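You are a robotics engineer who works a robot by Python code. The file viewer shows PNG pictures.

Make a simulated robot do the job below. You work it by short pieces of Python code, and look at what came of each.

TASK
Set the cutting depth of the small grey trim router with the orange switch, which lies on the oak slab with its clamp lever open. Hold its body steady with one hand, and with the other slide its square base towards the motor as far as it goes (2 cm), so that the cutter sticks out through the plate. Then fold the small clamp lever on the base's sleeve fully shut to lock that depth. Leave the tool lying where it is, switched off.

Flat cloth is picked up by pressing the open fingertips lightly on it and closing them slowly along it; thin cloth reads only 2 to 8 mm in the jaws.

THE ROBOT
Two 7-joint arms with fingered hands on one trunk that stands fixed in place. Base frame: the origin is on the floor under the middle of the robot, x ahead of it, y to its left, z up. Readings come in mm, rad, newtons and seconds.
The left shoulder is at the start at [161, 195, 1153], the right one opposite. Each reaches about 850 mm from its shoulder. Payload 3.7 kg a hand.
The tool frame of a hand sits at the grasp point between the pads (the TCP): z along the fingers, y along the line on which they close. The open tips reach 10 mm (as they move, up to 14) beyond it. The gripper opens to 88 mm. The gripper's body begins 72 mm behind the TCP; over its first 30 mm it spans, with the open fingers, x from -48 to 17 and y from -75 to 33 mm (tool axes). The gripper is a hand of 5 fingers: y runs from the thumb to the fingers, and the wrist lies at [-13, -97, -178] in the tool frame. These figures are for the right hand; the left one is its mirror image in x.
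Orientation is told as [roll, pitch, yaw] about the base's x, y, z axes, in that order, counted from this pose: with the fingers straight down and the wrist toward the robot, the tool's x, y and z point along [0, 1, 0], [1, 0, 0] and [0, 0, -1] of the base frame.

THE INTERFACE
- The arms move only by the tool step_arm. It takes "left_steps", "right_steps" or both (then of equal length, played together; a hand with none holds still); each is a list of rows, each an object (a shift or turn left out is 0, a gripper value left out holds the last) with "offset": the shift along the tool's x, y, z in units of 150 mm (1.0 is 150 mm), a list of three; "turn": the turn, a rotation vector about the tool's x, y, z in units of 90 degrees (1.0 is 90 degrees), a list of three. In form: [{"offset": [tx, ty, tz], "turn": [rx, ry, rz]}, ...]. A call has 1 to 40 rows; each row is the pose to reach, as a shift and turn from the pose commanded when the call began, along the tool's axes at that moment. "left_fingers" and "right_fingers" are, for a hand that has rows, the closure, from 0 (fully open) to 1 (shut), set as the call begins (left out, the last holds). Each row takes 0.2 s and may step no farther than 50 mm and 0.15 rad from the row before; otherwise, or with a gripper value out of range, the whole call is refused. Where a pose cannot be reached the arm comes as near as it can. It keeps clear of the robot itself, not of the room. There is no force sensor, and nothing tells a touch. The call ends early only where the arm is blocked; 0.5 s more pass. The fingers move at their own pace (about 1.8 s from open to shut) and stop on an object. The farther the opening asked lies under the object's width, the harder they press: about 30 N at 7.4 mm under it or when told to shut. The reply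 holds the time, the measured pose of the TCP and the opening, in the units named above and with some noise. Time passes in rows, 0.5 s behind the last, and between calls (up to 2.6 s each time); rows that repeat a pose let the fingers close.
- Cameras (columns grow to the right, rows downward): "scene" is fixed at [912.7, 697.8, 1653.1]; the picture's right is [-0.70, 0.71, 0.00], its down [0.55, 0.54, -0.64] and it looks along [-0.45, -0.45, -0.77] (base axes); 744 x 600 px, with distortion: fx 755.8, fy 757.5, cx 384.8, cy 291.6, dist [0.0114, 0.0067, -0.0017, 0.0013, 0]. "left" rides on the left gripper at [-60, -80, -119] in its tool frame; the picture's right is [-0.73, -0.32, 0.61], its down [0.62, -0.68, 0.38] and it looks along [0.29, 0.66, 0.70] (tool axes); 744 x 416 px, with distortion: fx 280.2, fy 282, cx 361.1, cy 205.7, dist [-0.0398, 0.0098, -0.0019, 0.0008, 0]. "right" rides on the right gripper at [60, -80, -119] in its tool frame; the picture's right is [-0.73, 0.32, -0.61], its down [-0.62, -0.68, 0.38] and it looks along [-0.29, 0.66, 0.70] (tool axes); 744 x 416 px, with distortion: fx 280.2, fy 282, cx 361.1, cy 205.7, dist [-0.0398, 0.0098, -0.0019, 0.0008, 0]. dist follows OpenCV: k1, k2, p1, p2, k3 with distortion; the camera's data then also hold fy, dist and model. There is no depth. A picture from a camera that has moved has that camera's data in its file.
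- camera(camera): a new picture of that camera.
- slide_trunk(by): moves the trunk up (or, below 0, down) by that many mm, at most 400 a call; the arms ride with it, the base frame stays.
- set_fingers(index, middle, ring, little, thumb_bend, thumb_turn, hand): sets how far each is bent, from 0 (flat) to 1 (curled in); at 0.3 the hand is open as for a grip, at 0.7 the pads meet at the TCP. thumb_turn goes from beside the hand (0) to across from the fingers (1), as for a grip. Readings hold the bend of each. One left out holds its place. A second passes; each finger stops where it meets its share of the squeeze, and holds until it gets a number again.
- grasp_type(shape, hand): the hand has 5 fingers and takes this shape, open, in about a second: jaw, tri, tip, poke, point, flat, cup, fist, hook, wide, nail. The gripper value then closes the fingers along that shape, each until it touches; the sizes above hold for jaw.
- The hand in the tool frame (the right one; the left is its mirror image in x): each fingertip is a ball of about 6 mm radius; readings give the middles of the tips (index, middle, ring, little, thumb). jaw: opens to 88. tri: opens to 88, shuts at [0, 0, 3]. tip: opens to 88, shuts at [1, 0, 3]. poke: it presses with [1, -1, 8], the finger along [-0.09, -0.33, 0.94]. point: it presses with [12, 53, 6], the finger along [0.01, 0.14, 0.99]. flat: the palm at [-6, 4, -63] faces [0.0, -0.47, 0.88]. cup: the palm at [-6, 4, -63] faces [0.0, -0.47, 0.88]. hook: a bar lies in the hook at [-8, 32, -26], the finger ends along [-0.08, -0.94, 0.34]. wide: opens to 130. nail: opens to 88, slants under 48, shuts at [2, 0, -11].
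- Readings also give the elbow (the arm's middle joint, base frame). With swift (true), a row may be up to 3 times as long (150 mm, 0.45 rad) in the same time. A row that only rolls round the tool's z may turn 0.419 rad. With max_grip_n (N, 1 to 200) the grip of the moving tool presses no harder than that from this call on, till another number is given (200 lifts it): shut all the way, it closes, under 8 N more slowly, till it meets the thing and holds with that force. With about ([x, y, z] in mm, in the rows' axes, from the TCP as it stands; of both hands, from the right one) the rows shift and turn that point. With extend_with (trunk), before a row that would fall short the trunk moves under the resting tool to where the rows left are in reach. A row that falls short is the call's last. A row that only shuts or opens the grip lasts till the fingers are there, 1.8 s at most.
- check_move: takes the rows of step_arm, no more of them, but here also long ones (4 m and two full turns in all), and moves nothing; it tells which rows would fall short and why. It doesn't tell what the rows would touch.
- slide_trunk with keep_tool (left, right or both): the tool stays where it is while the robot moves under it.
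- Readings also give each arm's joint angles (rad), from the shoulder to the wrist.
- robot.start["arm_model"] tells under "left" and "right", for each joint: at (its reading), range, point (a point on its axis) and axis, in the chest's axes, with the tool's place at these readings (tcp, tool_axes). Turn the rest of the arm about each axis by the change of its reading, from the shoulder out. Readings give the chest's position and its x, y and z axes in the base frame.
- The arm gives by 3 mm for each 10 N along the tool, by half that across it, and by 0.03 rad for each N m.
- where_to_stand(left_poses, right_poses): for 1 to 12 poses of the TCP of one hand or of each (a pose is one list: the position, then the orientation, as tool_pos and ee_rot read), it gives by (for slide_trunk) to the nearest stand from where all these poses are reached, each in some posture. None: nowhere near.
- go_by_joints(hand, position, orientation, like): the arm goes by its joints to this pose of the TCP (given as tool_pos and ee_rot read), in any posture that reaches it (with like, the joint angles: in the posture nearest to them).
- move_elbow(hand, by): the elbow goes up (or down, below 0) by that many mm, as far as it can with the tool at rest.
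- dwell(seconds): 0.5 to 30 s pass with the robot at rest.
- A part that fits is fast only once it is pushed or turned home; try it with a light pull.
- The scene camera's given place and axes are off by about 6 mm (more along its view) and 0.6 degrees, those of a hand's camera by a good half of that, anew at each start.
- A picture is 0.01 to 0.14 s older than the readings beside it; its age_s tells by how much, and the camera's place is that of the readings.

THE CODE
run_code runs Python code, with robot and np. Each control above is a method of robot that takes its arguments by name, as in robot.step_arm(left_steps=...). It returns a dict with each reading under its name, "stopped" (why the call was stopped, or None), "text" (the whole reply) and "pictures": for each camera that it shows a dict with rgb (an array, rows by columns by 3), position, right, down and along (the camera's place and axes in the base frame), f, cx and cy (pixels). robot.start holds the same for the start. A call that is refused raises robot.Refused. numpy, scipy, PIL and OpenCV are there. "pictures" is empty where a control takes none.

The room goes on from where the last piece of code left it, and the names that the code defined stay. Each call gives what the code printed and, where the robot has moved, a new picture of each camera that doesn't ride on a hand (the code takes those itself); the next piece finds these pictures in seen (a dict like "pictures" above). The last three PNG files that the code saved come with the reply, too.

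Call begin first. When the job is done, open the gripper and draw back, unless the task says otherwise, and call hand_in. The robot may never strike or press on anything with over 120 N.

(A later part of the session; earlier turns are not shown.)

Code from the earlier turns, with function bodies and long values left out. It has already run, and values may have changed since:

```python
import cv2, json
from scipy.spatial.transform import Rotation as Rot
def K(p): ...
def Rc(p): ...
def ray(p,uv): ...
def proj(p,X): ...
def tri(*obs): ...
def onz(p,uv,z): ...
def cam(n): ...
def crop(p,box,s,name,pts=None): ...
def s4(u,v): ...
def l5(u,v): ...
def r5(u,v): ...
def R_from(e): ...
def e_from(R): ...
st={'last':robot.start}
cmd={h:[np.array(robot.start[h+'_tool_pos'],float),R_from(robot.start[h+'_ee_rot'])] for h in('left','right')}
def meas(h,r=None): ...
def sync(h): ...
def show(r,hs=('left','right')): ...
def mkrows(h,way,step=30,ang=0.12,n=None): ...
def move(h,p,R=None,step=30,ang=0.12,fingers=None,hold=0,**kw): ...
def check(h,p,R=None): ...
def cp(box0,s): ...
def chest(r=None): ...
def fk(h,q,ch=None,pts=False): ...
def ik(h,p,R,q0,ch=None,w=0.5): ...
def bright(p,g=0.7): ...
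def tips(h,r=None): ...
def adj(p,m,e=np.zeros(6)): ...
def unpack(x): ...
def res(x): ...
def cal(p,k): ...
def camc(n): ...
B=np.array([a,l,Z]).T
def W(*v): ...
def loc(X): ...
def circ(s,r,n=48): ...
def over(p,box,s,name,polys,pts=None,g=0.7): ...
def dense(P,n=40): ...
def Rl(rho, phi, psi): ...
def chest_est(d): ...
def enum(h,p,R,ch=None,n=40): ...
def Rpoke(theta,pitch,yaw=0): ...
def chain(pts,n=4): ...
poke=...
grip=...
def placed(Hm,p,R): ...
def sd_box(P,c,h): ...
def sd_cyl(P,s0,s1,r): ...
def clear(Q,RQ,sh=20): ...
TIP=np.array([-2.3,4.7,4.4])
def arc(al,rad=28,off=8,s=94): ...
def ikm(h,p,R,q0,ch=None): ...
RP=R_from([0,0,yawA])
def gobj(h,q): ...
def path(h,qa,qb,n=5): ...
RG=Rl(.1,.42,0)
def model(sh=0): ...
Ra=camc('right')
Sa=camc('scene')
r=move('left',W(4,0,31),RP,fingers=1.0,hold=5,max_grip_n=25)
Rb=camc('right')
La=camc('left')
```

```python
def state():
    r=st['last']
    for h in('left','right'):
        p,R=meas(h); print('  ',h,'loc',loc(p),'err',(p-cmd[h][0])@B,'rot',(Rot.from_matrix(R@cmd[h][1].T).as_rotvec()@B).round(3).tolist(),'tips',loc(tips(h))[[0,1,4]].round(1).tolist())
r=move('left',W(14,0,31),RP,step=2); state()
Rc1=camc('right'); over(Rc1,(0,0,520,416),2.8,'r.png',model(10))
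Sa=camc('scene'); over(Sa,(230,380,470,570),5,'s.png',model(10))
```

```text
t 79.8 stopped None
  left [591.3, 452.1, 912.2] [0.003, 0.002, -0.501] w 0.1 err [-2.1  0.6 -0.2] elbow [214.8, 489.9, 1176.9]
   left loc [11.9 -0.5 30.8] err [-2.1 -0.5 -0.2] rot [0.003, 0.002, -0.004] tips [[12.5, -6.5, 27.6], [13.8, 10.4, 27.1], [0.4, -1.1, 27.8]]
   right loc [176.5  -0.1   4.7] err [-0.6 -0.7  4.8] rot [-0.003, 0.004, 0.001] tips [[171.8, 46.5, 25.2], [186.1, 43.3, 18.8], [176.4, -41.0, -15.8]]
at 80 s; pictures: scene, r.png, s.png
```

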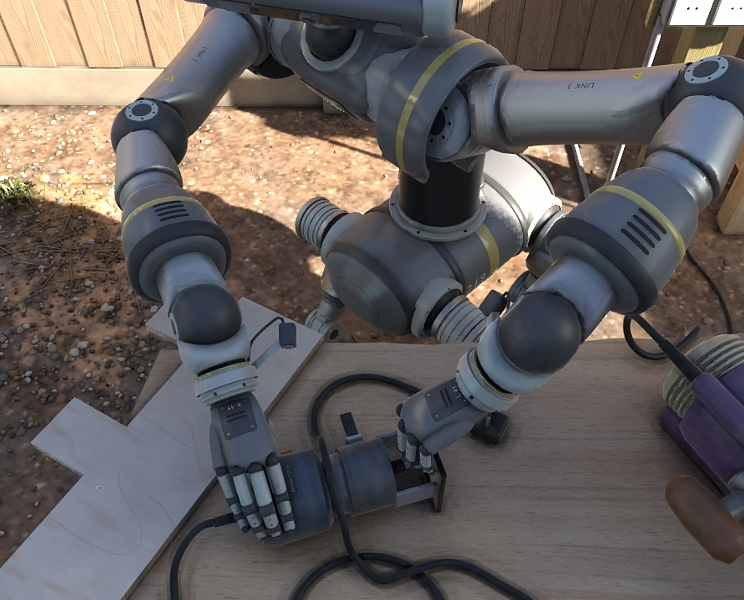

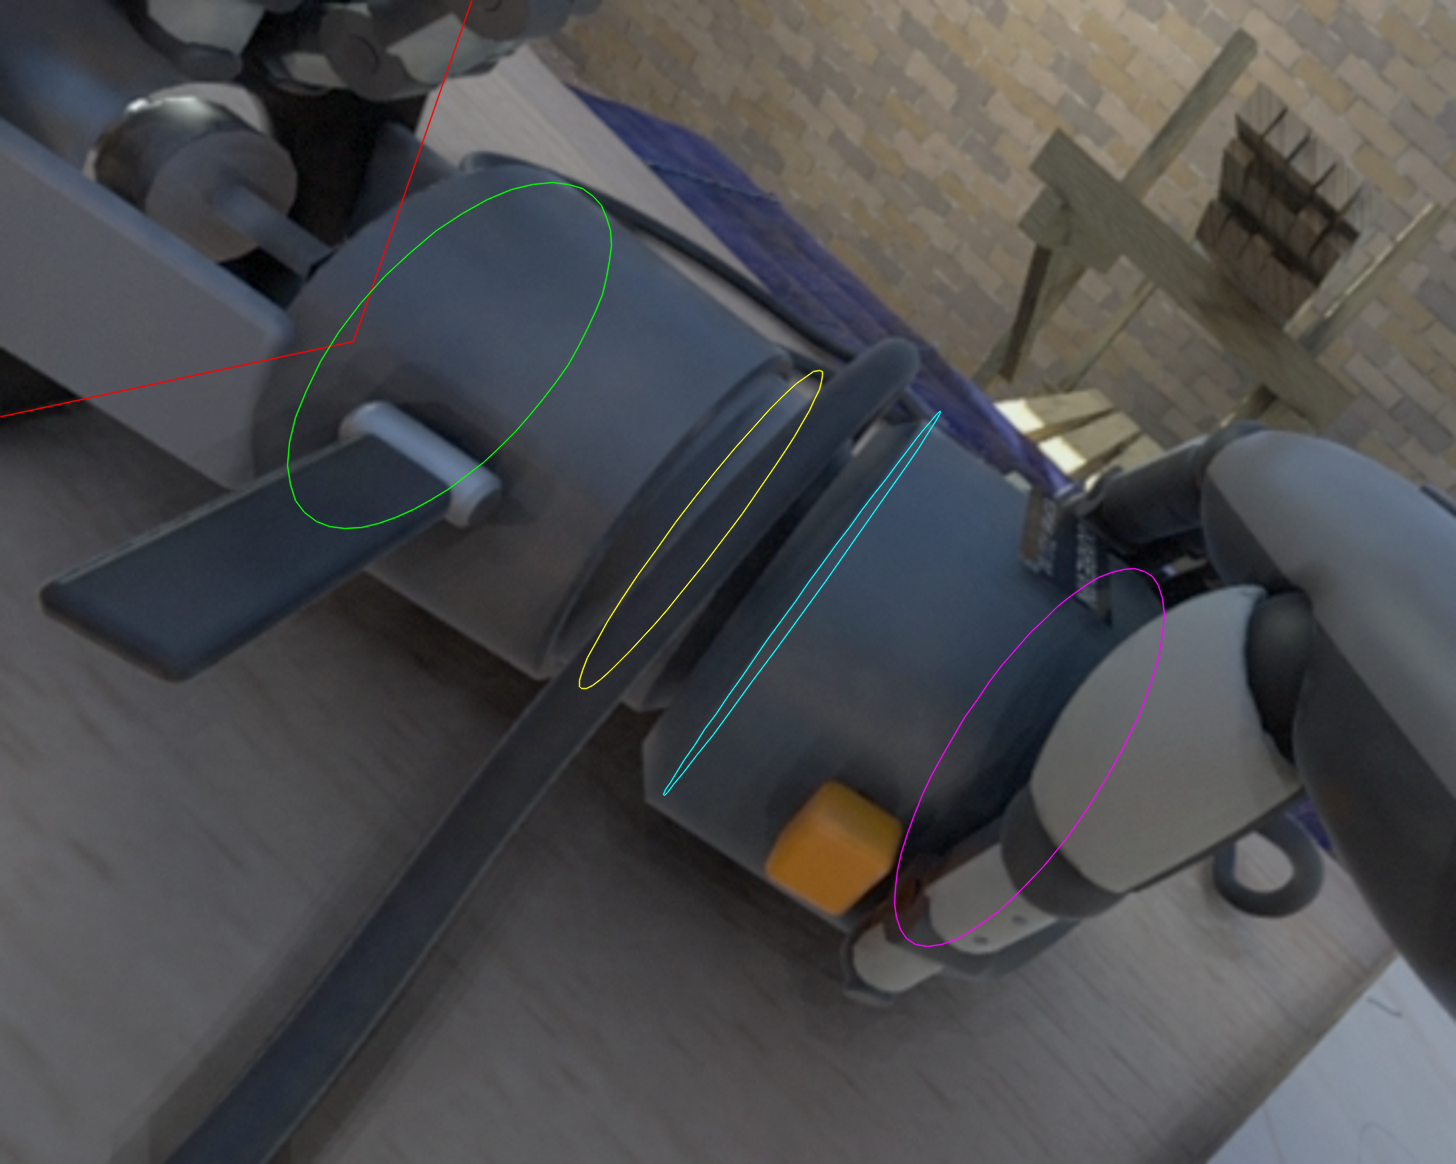

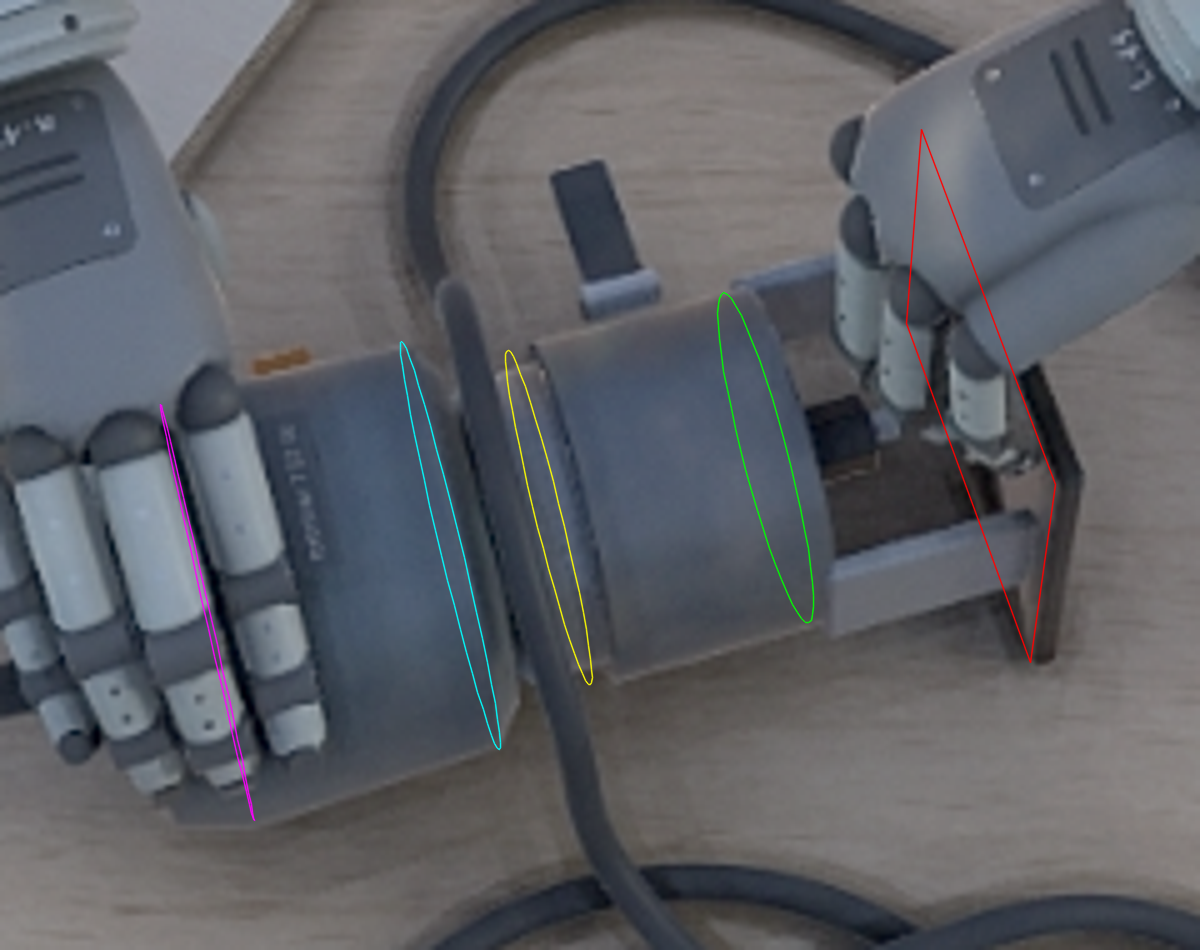

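```python
def along(p,uv,lz=(-41.3,13)):
    ss=np.arange(40,140,.05); P=np.array([W(s_,*lz) for s_ in ss]); e=np.linalg.norm(proj(p,P)-uv,axis=1); i=e.argmin(); return round(ss[i],1),round(e[i],1)
c28=cp((0,0),2.8)
print(along(Ra,c28(443,487)),along(Ra,c28(482,512)))
r=move('left',W(25,0,31),RP,step=2); state()
Rc2=camc('right'); over(Rc2,(0,0,520,416),2.8,'r.png',[])
Sa=camc('scene'); over(Sa,(230,380,470,570),5,'s.png',model(20))
```

```text
(np.float64(82.9), np.float64(9.1)) (np.float64(88.5), np.float64(8.8))
t 81.5 stopped None
  left [602.1, 446.8, 913.1] [0.003, 0.002, -0.501] w 0.1 err [-1.   0.6  0.7] elbow [229.0, 493.2, 1178.0]
   left loc [23.9  0.  31.7] err [-1.1  0.   0.7] rot [0.003, 0.002, -0.004] tips [[25.4, -4.5, 28.7], [26.0, 9.0, 29.4], [12.8, -0.8, 29.4]]
   right loc [175.8  -0.2   5.5] err [-1.3 -0.8  5.6] rot [-0.006, 0.002, -0.001] tips [[171.1, 45.8, 24.0], [184.6, 43.8, 19.8], [175.6, -41.2, -14.8]]
at 81 s; pictures: scene, r.png, s.png
```

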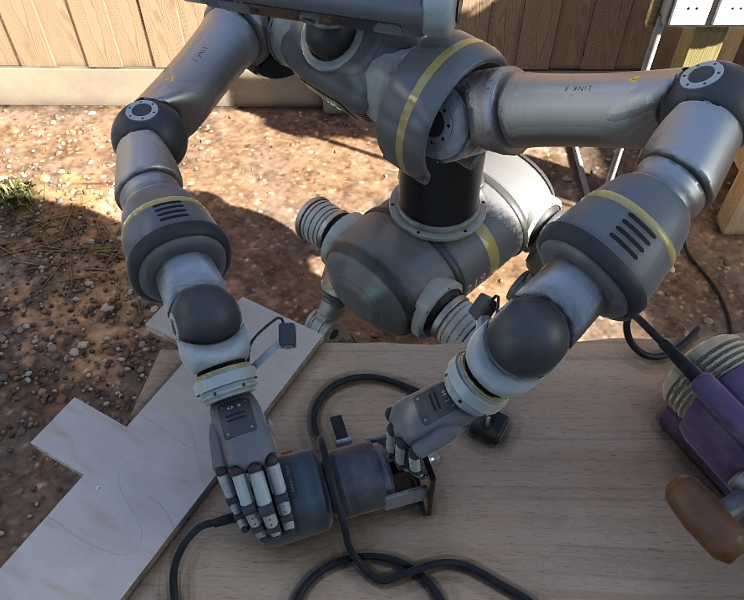

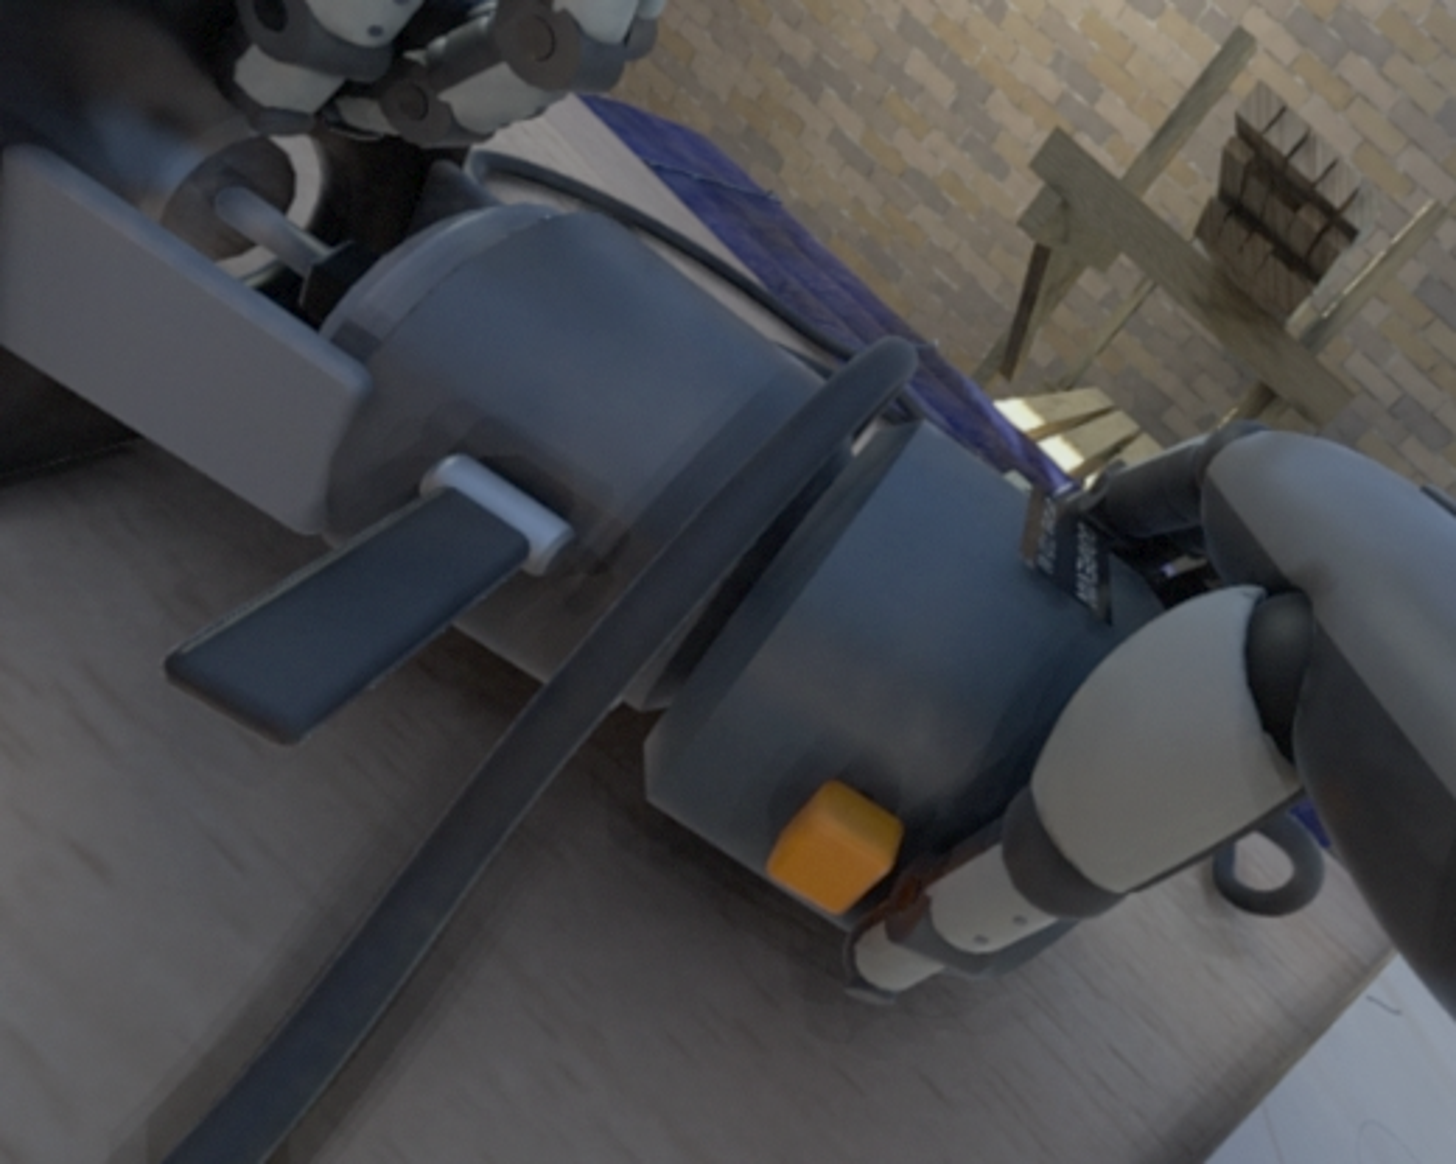

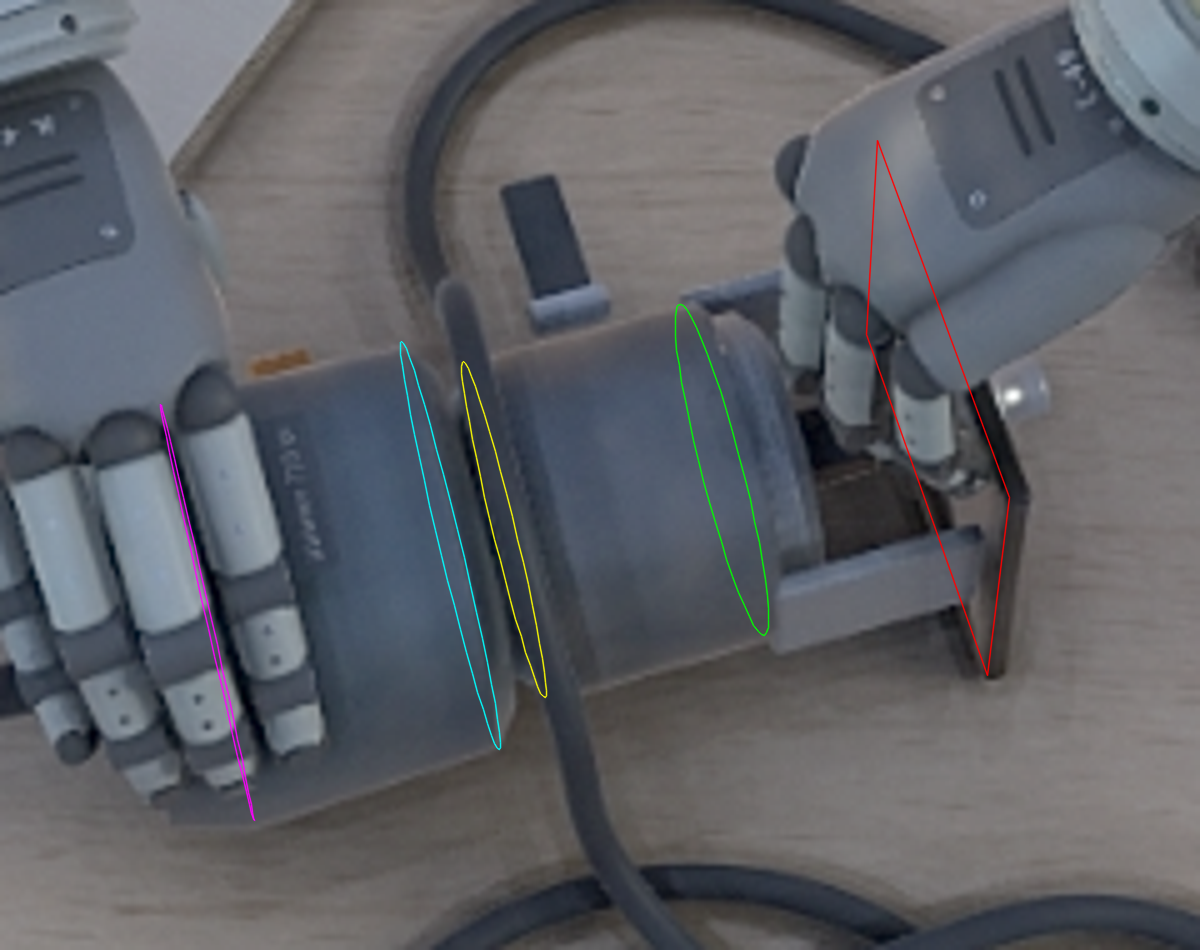

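```python
def patch(p,uv,h=10):
    u,v=int(round(uv[0])),int(round(uv[1])); return cv2.cvtColor(p['rgb'],cv2.COLOR_RGB2GRAY)[v-h:v+h+1,u-h:u+h+1],np.array(uv)-[u,v],h
def find(p,pt,near,rad=30):
    t,off,h=pt; g=cv2.cvtColor(p['rgb'],cv2.COLOR_RGB2GRAY); u0,v0=int(near[0])-rad-h,int(near[1])-rad-h
    m=cv2.matchTemplate(g[v0:v0+2*(rad+h)+1,u0:u0+2*(rad+h)+1],t,cv2.TM_CCOEFF_NORMED); j,i=np.unravel_index(m.argmax(),m.shape)
    sub=lambda a_,b_,c_:.5*(a_-c_)/(a_-2*b_+c_)
    return np.array([u0+h+i+sub(*m[j,i-1:i+2]),v0+h+j+sub(*m[j-1:j+2,i])])+off,m.max()
pH=patch(Rc2,c28(553,552)); pS=patch(Rc2,c28(835,848),26)
def travel(p):
    h,q=find(p,pH,c28(553,552),50); sw,q2=find(p,pS,c28(835,848),15)
    print('hinge',h,round(q,2),'switch',sw,round(q2,2),'travel',round(along(Ra,h,(-41.3,10))[0]-s00,1))
s00=along(Ra,find(Ra,pH,c28(443,487))[0],(-41.3,10))[0]
for p_ in(Ra,Rc1,Rc2): travel(p_)
r=move('left',W(30,0,31),RP,step=1.5); state(); Rc3=camc('right'); travel(Rc3)
r=move('left',W(33,0,31),RP,step=1.5); state(); Rc4=camc('right'); travel(Rc4)
over(Rc4,(0,0,520,416),2.8,'r.png',[])
Sa=camc('scene'); over(Sa,(230,380,470,570),5,'s.png',model(20))
```

```text
hinge [155.6 171.3] 0.96 switch [297.1 303.6] 0.99 travel 0.0
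hinge [169.8 179. ] 0.98 switch [297.6 302.8] 0.99 travel 5.4
hinge [197.2 196.9] 1.0 switch [297.9 302.5] 1.0 travel 16.8
t 82.5 stopped None
  left [606.1, 446.1, 913.0] [0.003, 0.002, -0.501] w 0.1 err [-1.4  2.3  0.6] elbow [227.8, 494.1, 1176.3]
   left loc [27.7  1.3 31.6] err [-2.3  1.3  0.6] rot [0.003, 0.002, -0.004] tips [[28.6, -4.5, 29.1], [29.9, 10.3, 29.3], [16.8, 0.7, 28.6]]
   right loc [175.8  -0.2   5.6] err [-1.3 -0.8  5.7] rot [-0.006, 0.002, -0.001] tips [[171.1, 45.7, 24.1], [184.7, 43.7, 19.9], [175.6, -41.2, -14.7]]
hinge [206.7 203. ] 0.99 switch [298.  302.5] 1.0 travel 20.9
t 82.9 stopped None
  left [604.9, 445.7, 913.1] [0.003, 0.004, -0.501] w 0.1 err [-5.2  3.3  0.7] elbow [230.5, 492.1, 1171.9]
   left loc [26.9  0.4 31.7] err [-6.1  0.4  0.7] rot [0.003, 0.004, -0.004] tips [[27.7, -5.4, 29.2], [29.0, 9.4, 29.4], [16.0, -0.2, 28.7]]
   right loc [177.9  -1.4   5.2] err [ 0.8 -2.   5.3] rot [-0.004, 0.003, -0.003] tips [[174.2, 44.2, 24.4], [187.8, 42.8, 19.3], [178.0, -42.6, -15.1]]
hinge [207.5 203.4] 0.95 switch [298.9 302.8] 0.99 travel 21.2
at 83 s; pictures: scene, r.png, s.png
```

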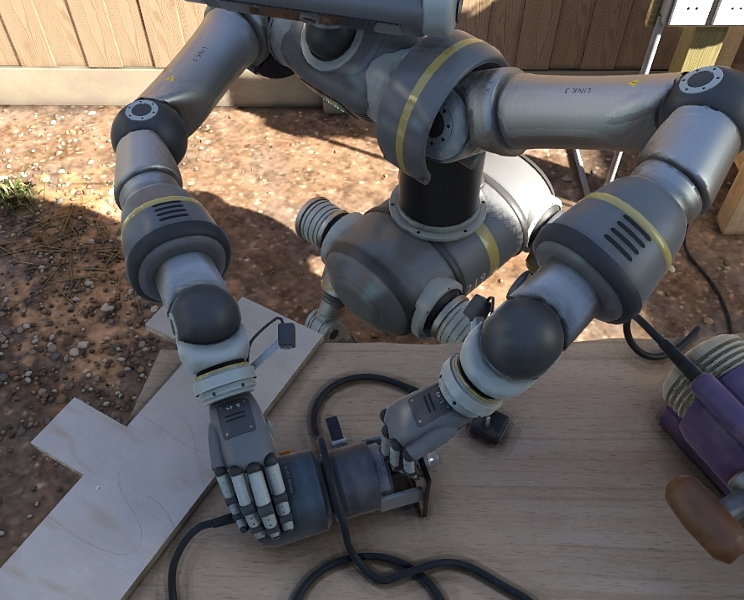

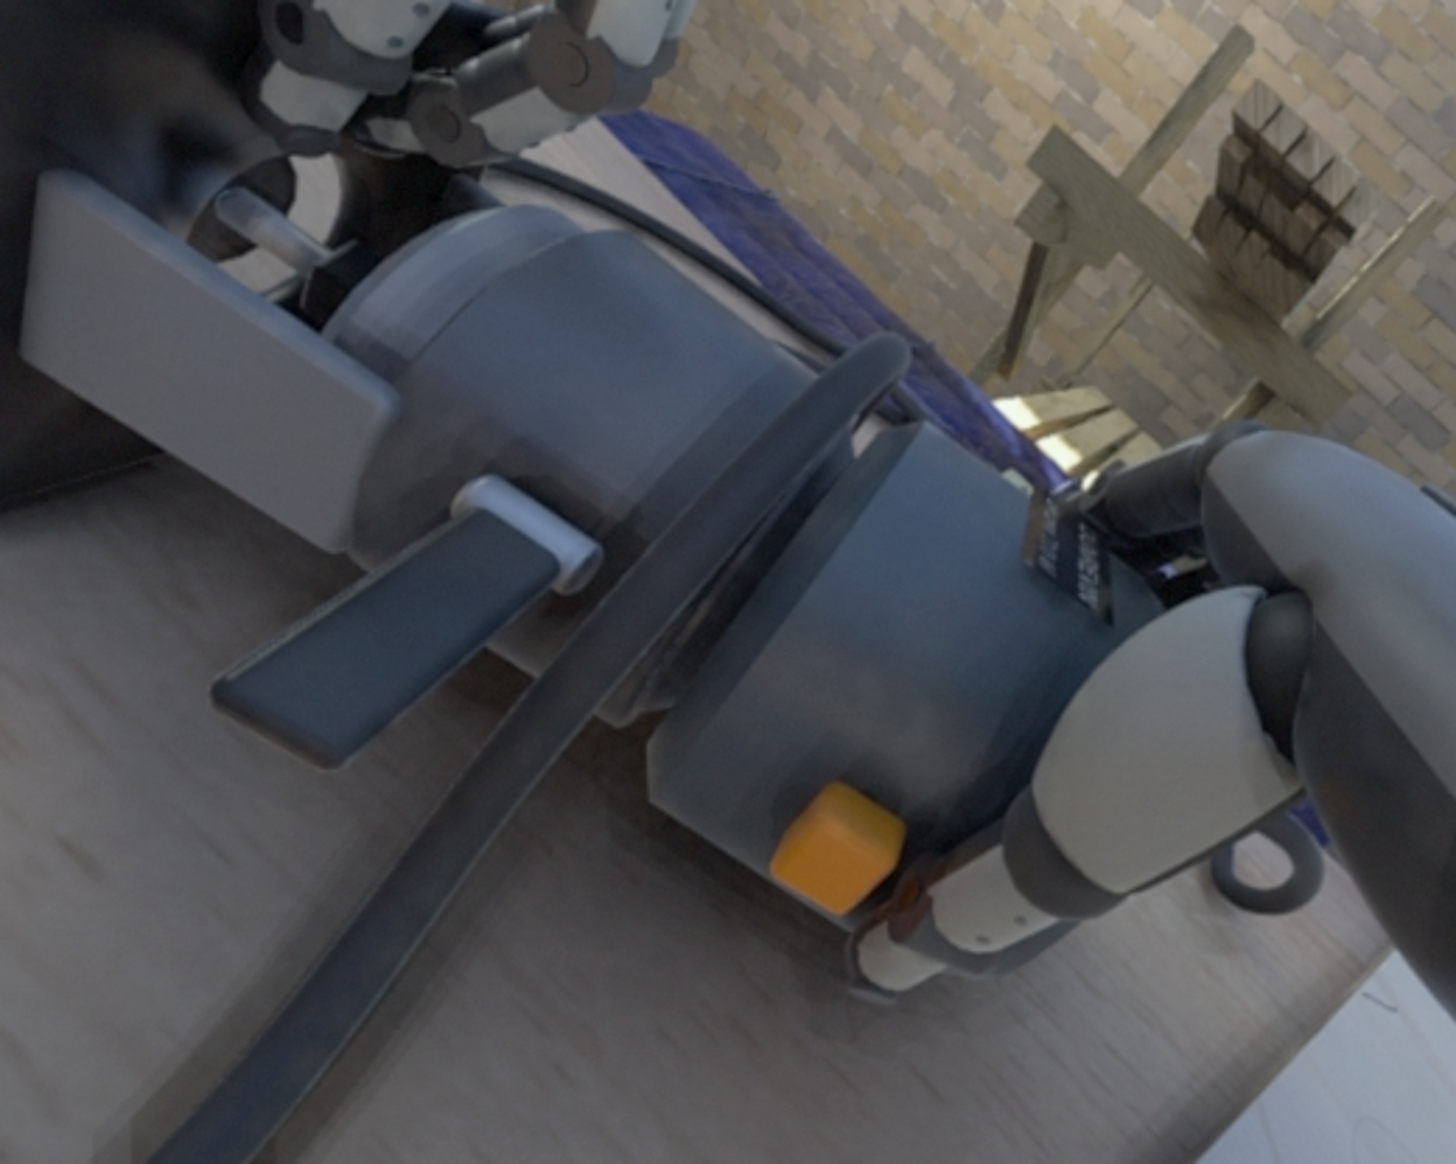

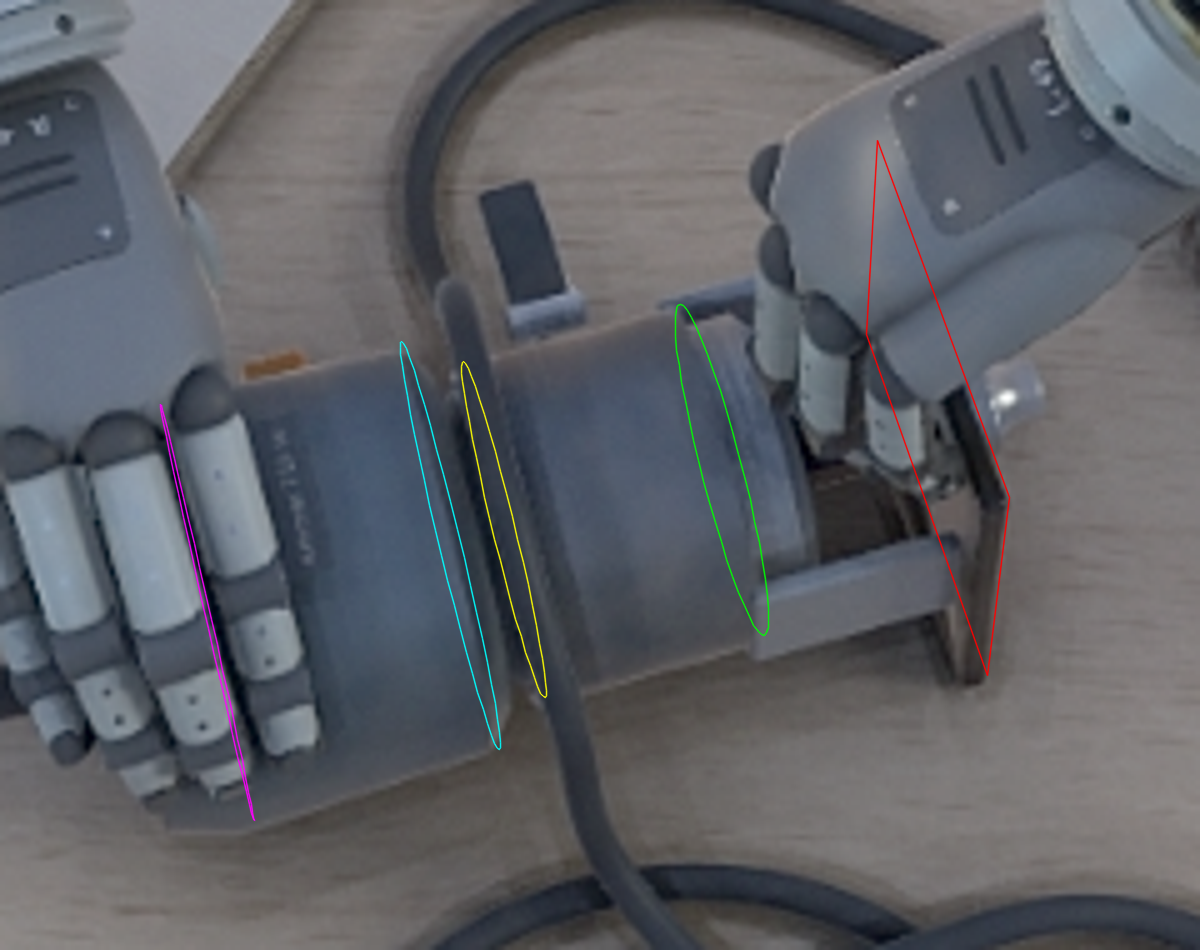

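```python
r=move('left',W(30.5,0,31),RP,fingers=0.78,hold=4); state()
r=move('left',W(26,0,31),RP,step=2.5); state()
r=move('left',W(25,0,70),RP,step=8); state()
r=move('left',W(0,-10,120),RP,step=20)
Rc5=camc('right'); travel(Rc5)
over(Rc5,(0,0,520,416),2.8,'r.png',[])
Sa=camc('scene'); over(Sa,(230,380,470,570),5,'s.png',model(21.5))
La=camc('left'); over(La,(300,60,650,416),3.5,'l.png',model(21.5))
```

```text
t 84.4 stopped None
  left [606.1, 444.2, 913.9] [0.006, -0.006, -0.495] w 19.5 err [-1.8  0.6  1.5] elbow [231.4, 494.2, 1173.9]
   left loc [28.6 -0.3 32.5] err [-1.9 -0.3  1.5] rot [0.006, -0.006, 0.002] tips [[45.6, -6.5, 28.5], [38.3, 9.8, 30.8], [11.0, -0.6, 30.9]]
   right loc [178.   -1.5   5.3] err [ 0.9 -2.1  5.4] rot [-0.004, 0.003, -0.003] tips [[174.3, 44.1, 24.5], [187.8, 42.7, 19.4], [177.1, -42.2, -15.2]]
t 85.3 stopped None
  left [603.5, 445.7, 914.7] [0.008, -0.011, -0.495] w 19.9 err [-0.4 -0.1  2.3] elbow [227.2, 491.0, 1173.6]
   left loc [25.6 -0.3 33.3] err [-0.4 -0.3  2.3] rot [0.008, -0.011, 0.002] tips [[42.6, -6.4, 29.4], [43.2, 8.9, 29.1], [9.5, 0.3, 30.9]]
   right loc [177.8  -1.6   5.2] err [ 0.7 -2.2  5.3] rot [-0.002, 0.002, 0.001] tips [[173.9, 44.0, 24.5], [187.4, 42.6, 19.4], [178.8, -42.6, -15.9]]
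t 86.8 stopped None
  left [601.8, 445.0, 952.0] [0.003, -0.003, -0.498] w 19.4 err [-1.3 -1.2  0.6] elbow [222.9, 485.4, 1188.7]
   left loc [24.5 -1.7 70.6] err [-0.5 -1.7  0.6] rot [0.003, -0.003, -0.001] tips [[41.4, -7.9, 66.6], [40.1, 7.9, 67.6], [8.3, -1.1, 68.3]]
   right loc [177.8  -1.4   5.2] err [ 0.7 -2.   5.3] rot [-0.002, 0.002, -0.001] tips [[174.0, 44.1, 24.5], [187.5, 42.8, 19.4], [177.2, -42.4, -16.4]]
t 88.6 stopped None
  left [575.6, 450.5, 1001.2] [0.003, -0.003, -0.498] w 19.4 err [-0.7  1.1 -0.2] elbow [190.2, 472.0, 1202.5]
hinge [208.  203.2] 0.96 switch [298.7 302.4] 1.0 travel 21.3
at 89 s; pictures: scene, r.png, s.png, l.png
```

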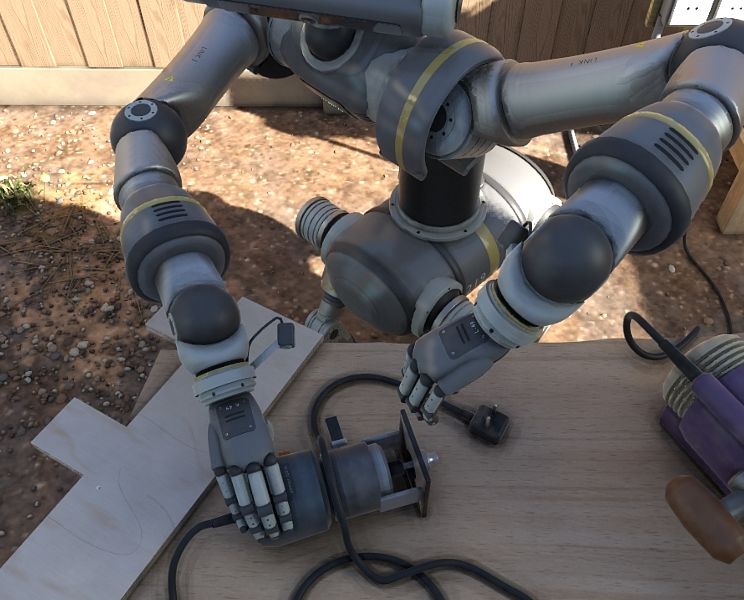

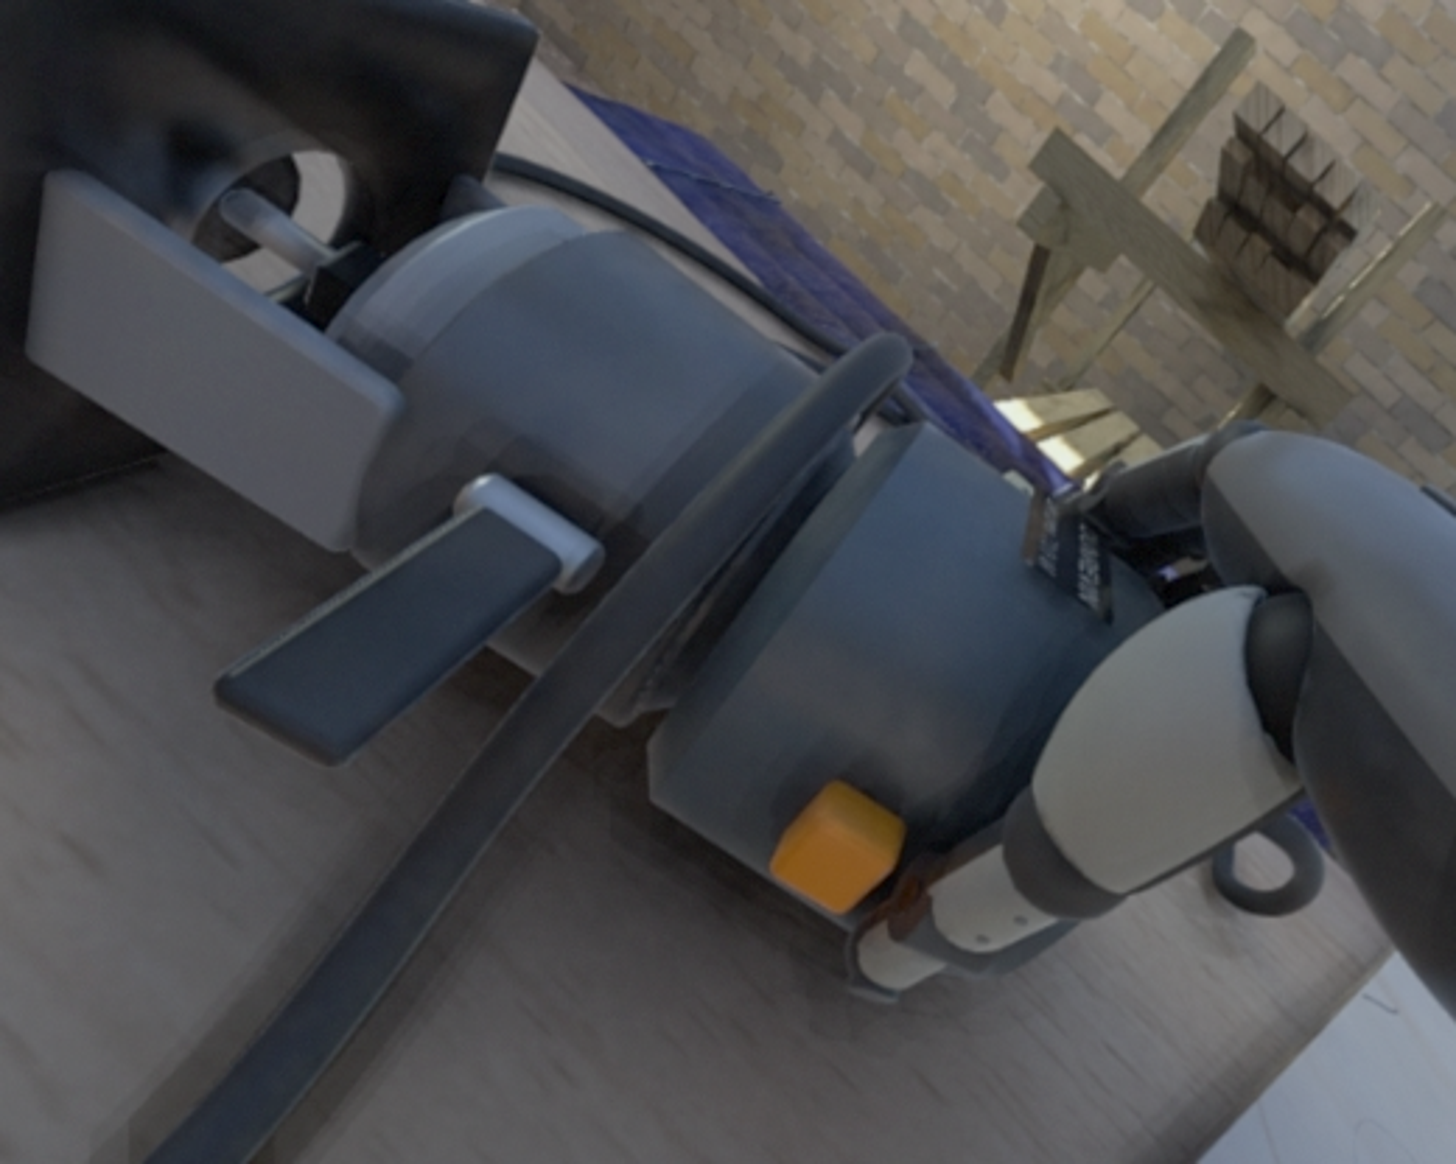

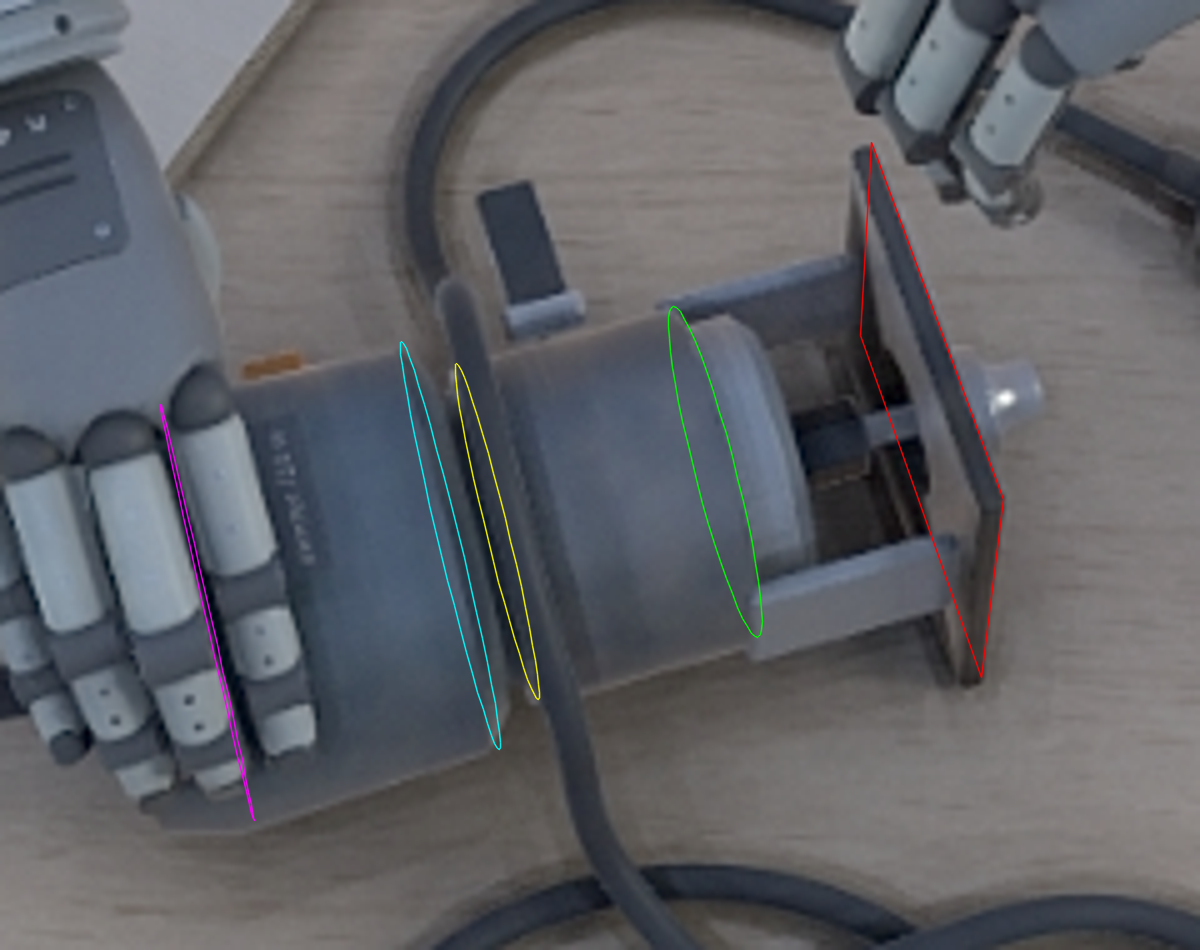

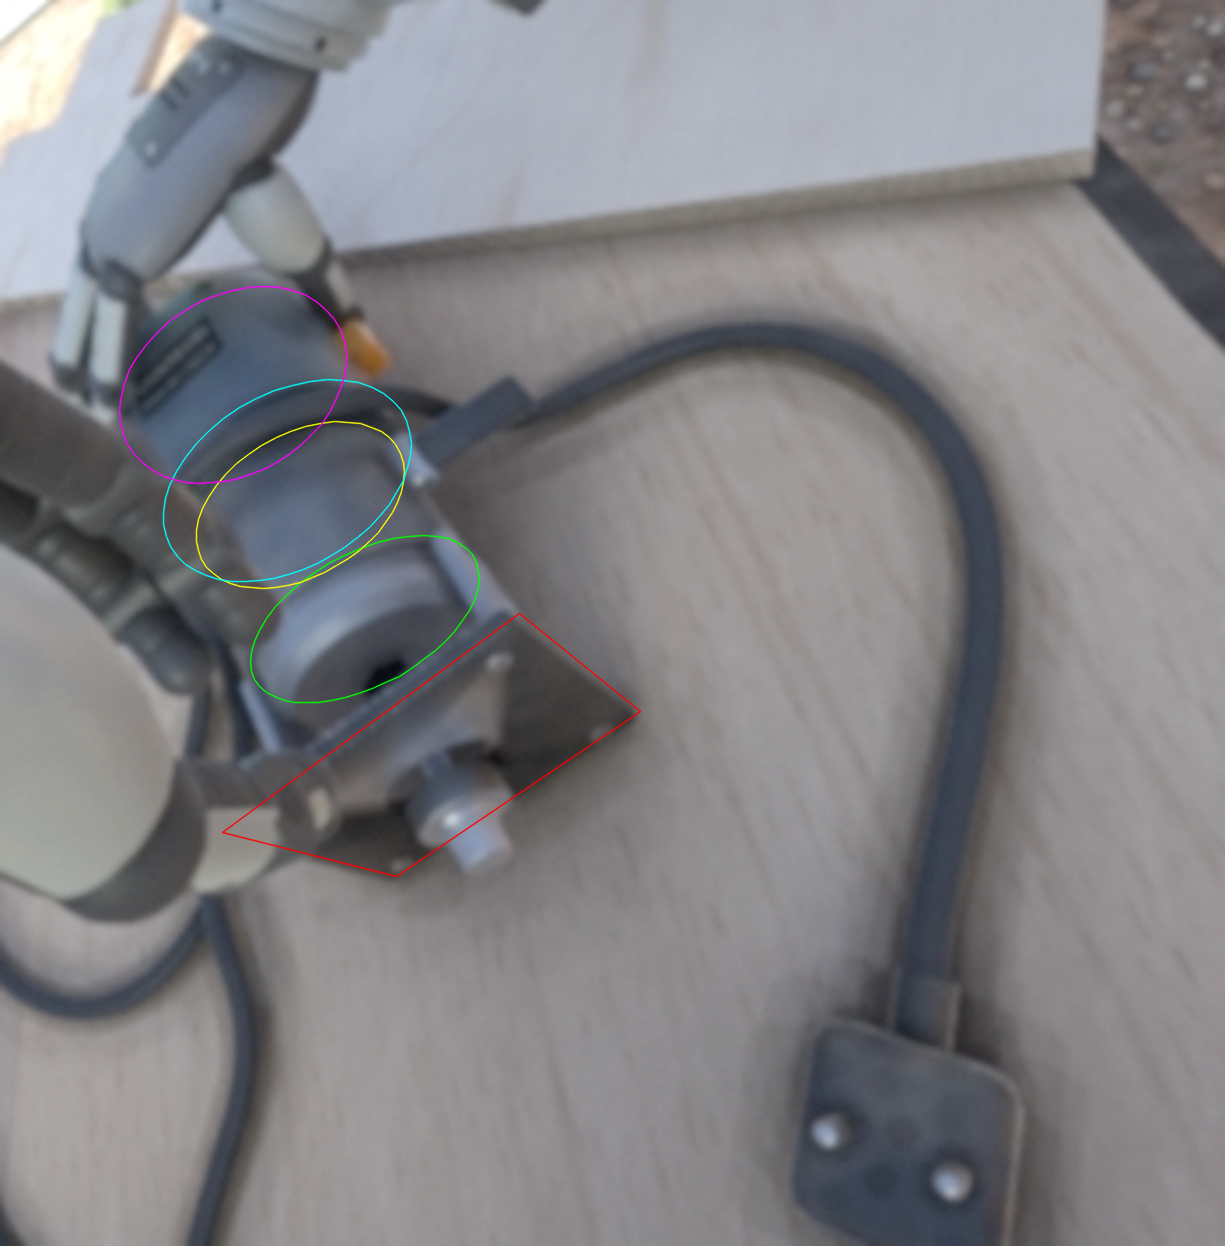

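```python
r=robot.grasp_type(shape='poke',hand='left'); show(r); print(r['left_fingertips'])
RQ=placed(grip,*meas('right'))
SL=96.5
q=np.array([1.0,2.05,-0.7,2.3,-0.4,-0.3,1.3])
def rep(tip,R,q):
    p=tip-R@TIP; q,e1,mg=ikm('left',p,R,q); P=fk('left',q,pts=True)[2]
    c=clear(placed(poke,p,R),RQ,22); print(loc(tip),np.round(q,2).tolist(),e1,mg,'elb',P[3],{k:v for k,v in c.items() if v<25}); return q
for name,(RA,RB) in {'a':(Rpoke(.6,.25,-.25),Rpoke(.88,.3,-.2)),'b':(Rpoke(.75,.3,-.35),Rpoke(.9,.3,-.25))}.items():
    print(name)
    q=rep(W(60,-60,95),RA,q); q=rep(W(80,-70,50),RA,q); q=rep(W(SL,-70,28),RA,q)
    for al in(80,60,40,20,0,-8):
        t=np.clip((80-al)/60,0,1); R=RA@Rot.from_rotvec(Rot.from_matrix(RA.T@RB).as_rotvec()*t).as_matrix()
        q=rep(arc(al,s=SL),R,q)
```

```text
t 90.2 stopped None
  left [576.0, 450.7, 1001.7] [0.001, -0.003, -0.498] w 0.0 err [-0.3  1.3  0.3] elbow [191.2, 473.5, 1198.6]
  right [736.6, 372.1, 886.7] [0.102, -0.418, 1.074] w 83.7 err [-0.4 -2.1  5.4] elbow [562.9, -63.1, 1017.7]
[[-1.9, 6.1, 3.9], [6.1, -2.2, -37.5], [21.2, -5.6, -42.8], [32.9, -6.9, -47.2], [-9.0, 1.0, -31.6]]
a
[ 60. -60.  95.] [1.34, 2.32, -0.7, 2.32, -0.46, 0.18, 1.74] 0.0 0.19 elb [ 162.   451.6 1216.2] {}
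[ 80. -70.  50.] [1.17, 2.26, -0.67, 2.37, -0.51, -0.01, 1.73] 0.0 0.14 elb [ 200.7  462.6 1216.1] {'right': 24.1}
[ 96.5 -70.   28. ] [1.03, 2.23, -0.61, 2.36, -0.53, -0.1, 1.74] 0.0 0.15 elb [ 231.5  468.4 1214.1] {'right': 10.2}
[ 96.5 -70.3  15.5] [1.0, 2.21, -0.62, 2.36, -0.56, -0.14, 1.74] 0.0 0.15 elb [ 238.   472.3 1209. ] {'cord': 21.7, 'right': 14.5}
[ 96.5 -69.5   5.4] [0.95, 2.21, -0.64, 2.41, -0.62, -0.29, 1.7] 0.0 0.11 elb [ 247.6  472.7 1209.1] {'cord': 17.9, 'right': 19.4}
[ 96.5 -65.4  -3.8] [0.89, 2.19, -0.65, 2.43, -0.67, -0.44, 1.64] 0.0 0.08 elb [ 259.1  475.3 1205.2] {'sleeve': 21.2, 'post': 24.5, 'cord': 13.0}
[ 96.5 -58.4 -11.1] [0.83, 2.17, -0.66, 2.43, -0.72, -0.56, 1.58] 0.0 0.08 elb [ 269.4  479.9 1197.3] {'sleeve': 14.9, 'motor': 22.4, 'plate': 23.3, 'post': 16.8, 'table': 23.6, 'cord': 9.3}
[ 96.5 -49.3 -15.5] [0.83, 2.15, -0.67, 2.4, -0.75, -0.55, 1.61] 0.0 0.11 elb [ 271.   482.5 1192.9] {'sleeve': 4.9, 'motor': 17.5, 'plate': 14.8, 'post': 7.6, 'table': 19.2, 'cord': 5.6}
[ 96.5 -45.3 -16.3] [0.82, 2.15, -0.67, 2.39, -0.77, -0.54, 1.63] 0.0 0.12 elb [ 272.   482.4 1192.8] {'sleeve': 1.3, 'motor': 16.4, 'plate': 11.2, 'post': 4.7, 'table': 18.4, 'cord': 5.3}
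b
[ 60. -60.  95.] [1.56, 2.21, -0.86, 2.33, -0.55, 0.22, 1.56] 0.0 0.18 elb [ 143.3  475.6 1166. ] {}
[ 80. -70.  50.] [1.41, 2.14, -0.86, 2.37, -0.62, 0.04, 1.55] 0.0 0.14 elb [ 176.9  487.3 1164.7] {}
[ 96.5 -70.   28. ] [1.27, 2.09, -0.79, 2.36, -0.64, -0.06, 1.55] 0.0 0.15 elb [ 205.6  494.2 1163.3] {'plate': 24.4, 'right': 14.8}
[ 96.5 -70.3  15.5] [1.25, 2.06, -0.82, 2.36, -0.68, -0.08, 1.55] 0.0 0.15 elb [ 210.3  497.7 1157.1] {'plate': 22.8, 'right': 18.0}
[ 96.5 -69.5   5.4] [1.16, 2.08, -0.8, 2.39, -0.69, -0.22, 1.52] 0.0 0.12 elb [ 221.1  495.9 1164.3] {'cord': 21.9, 'right': 20.5}
[ 96.5 -65.4  -3.8] [1.08, 2.08, -0.79, 2.41, -0.69, -0.34, 1.48] 0.0 0.1 elb [ 232.8  495.7 1166.9] {'sleeve': 22.8, 'plate': 24.3, 'post': 24.8, 'cord': 15.3}
[ 96.5 -58.4 -11.1] [1.02, 2.07, -0.77, 2.42, -0.69, -0.44, 1.43] 0.0 0.1 elb [ 243.4  496.9 1165.7] {'sleeve': 15.1, 'motor': 23.0, 'plate': 20.6, 'post': 16.6, 'table': 21.4, 'cord': 9.7}
[ 96.5 -49.3 -15.5] [1.02, 2.05, -0.78, 2.38, -0.73, -0.42, 1.46] 0.0 0.13 elb [ 244.1  499.4 1160.3] {'sleeve': 5.2, 'motor': 17.7, 'plate': 12.1, 'post': 7.4, 'table': 17.0, 'cord': 5.6}
[ 96.5 -45.3 -16.3] [1.02, 2.05, -0.78, 2.37, -0.75, -0.41, 1.48] 0.0 0.14 elb [ 244.5  499.8 1159.4] {'sleeve': 1.6, 'motor': 16.6, 'plate': 8.5, 'post': 4.5, 'table': 16.2, 'cord': 5.3}
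at 90 s; pictures: scene
```

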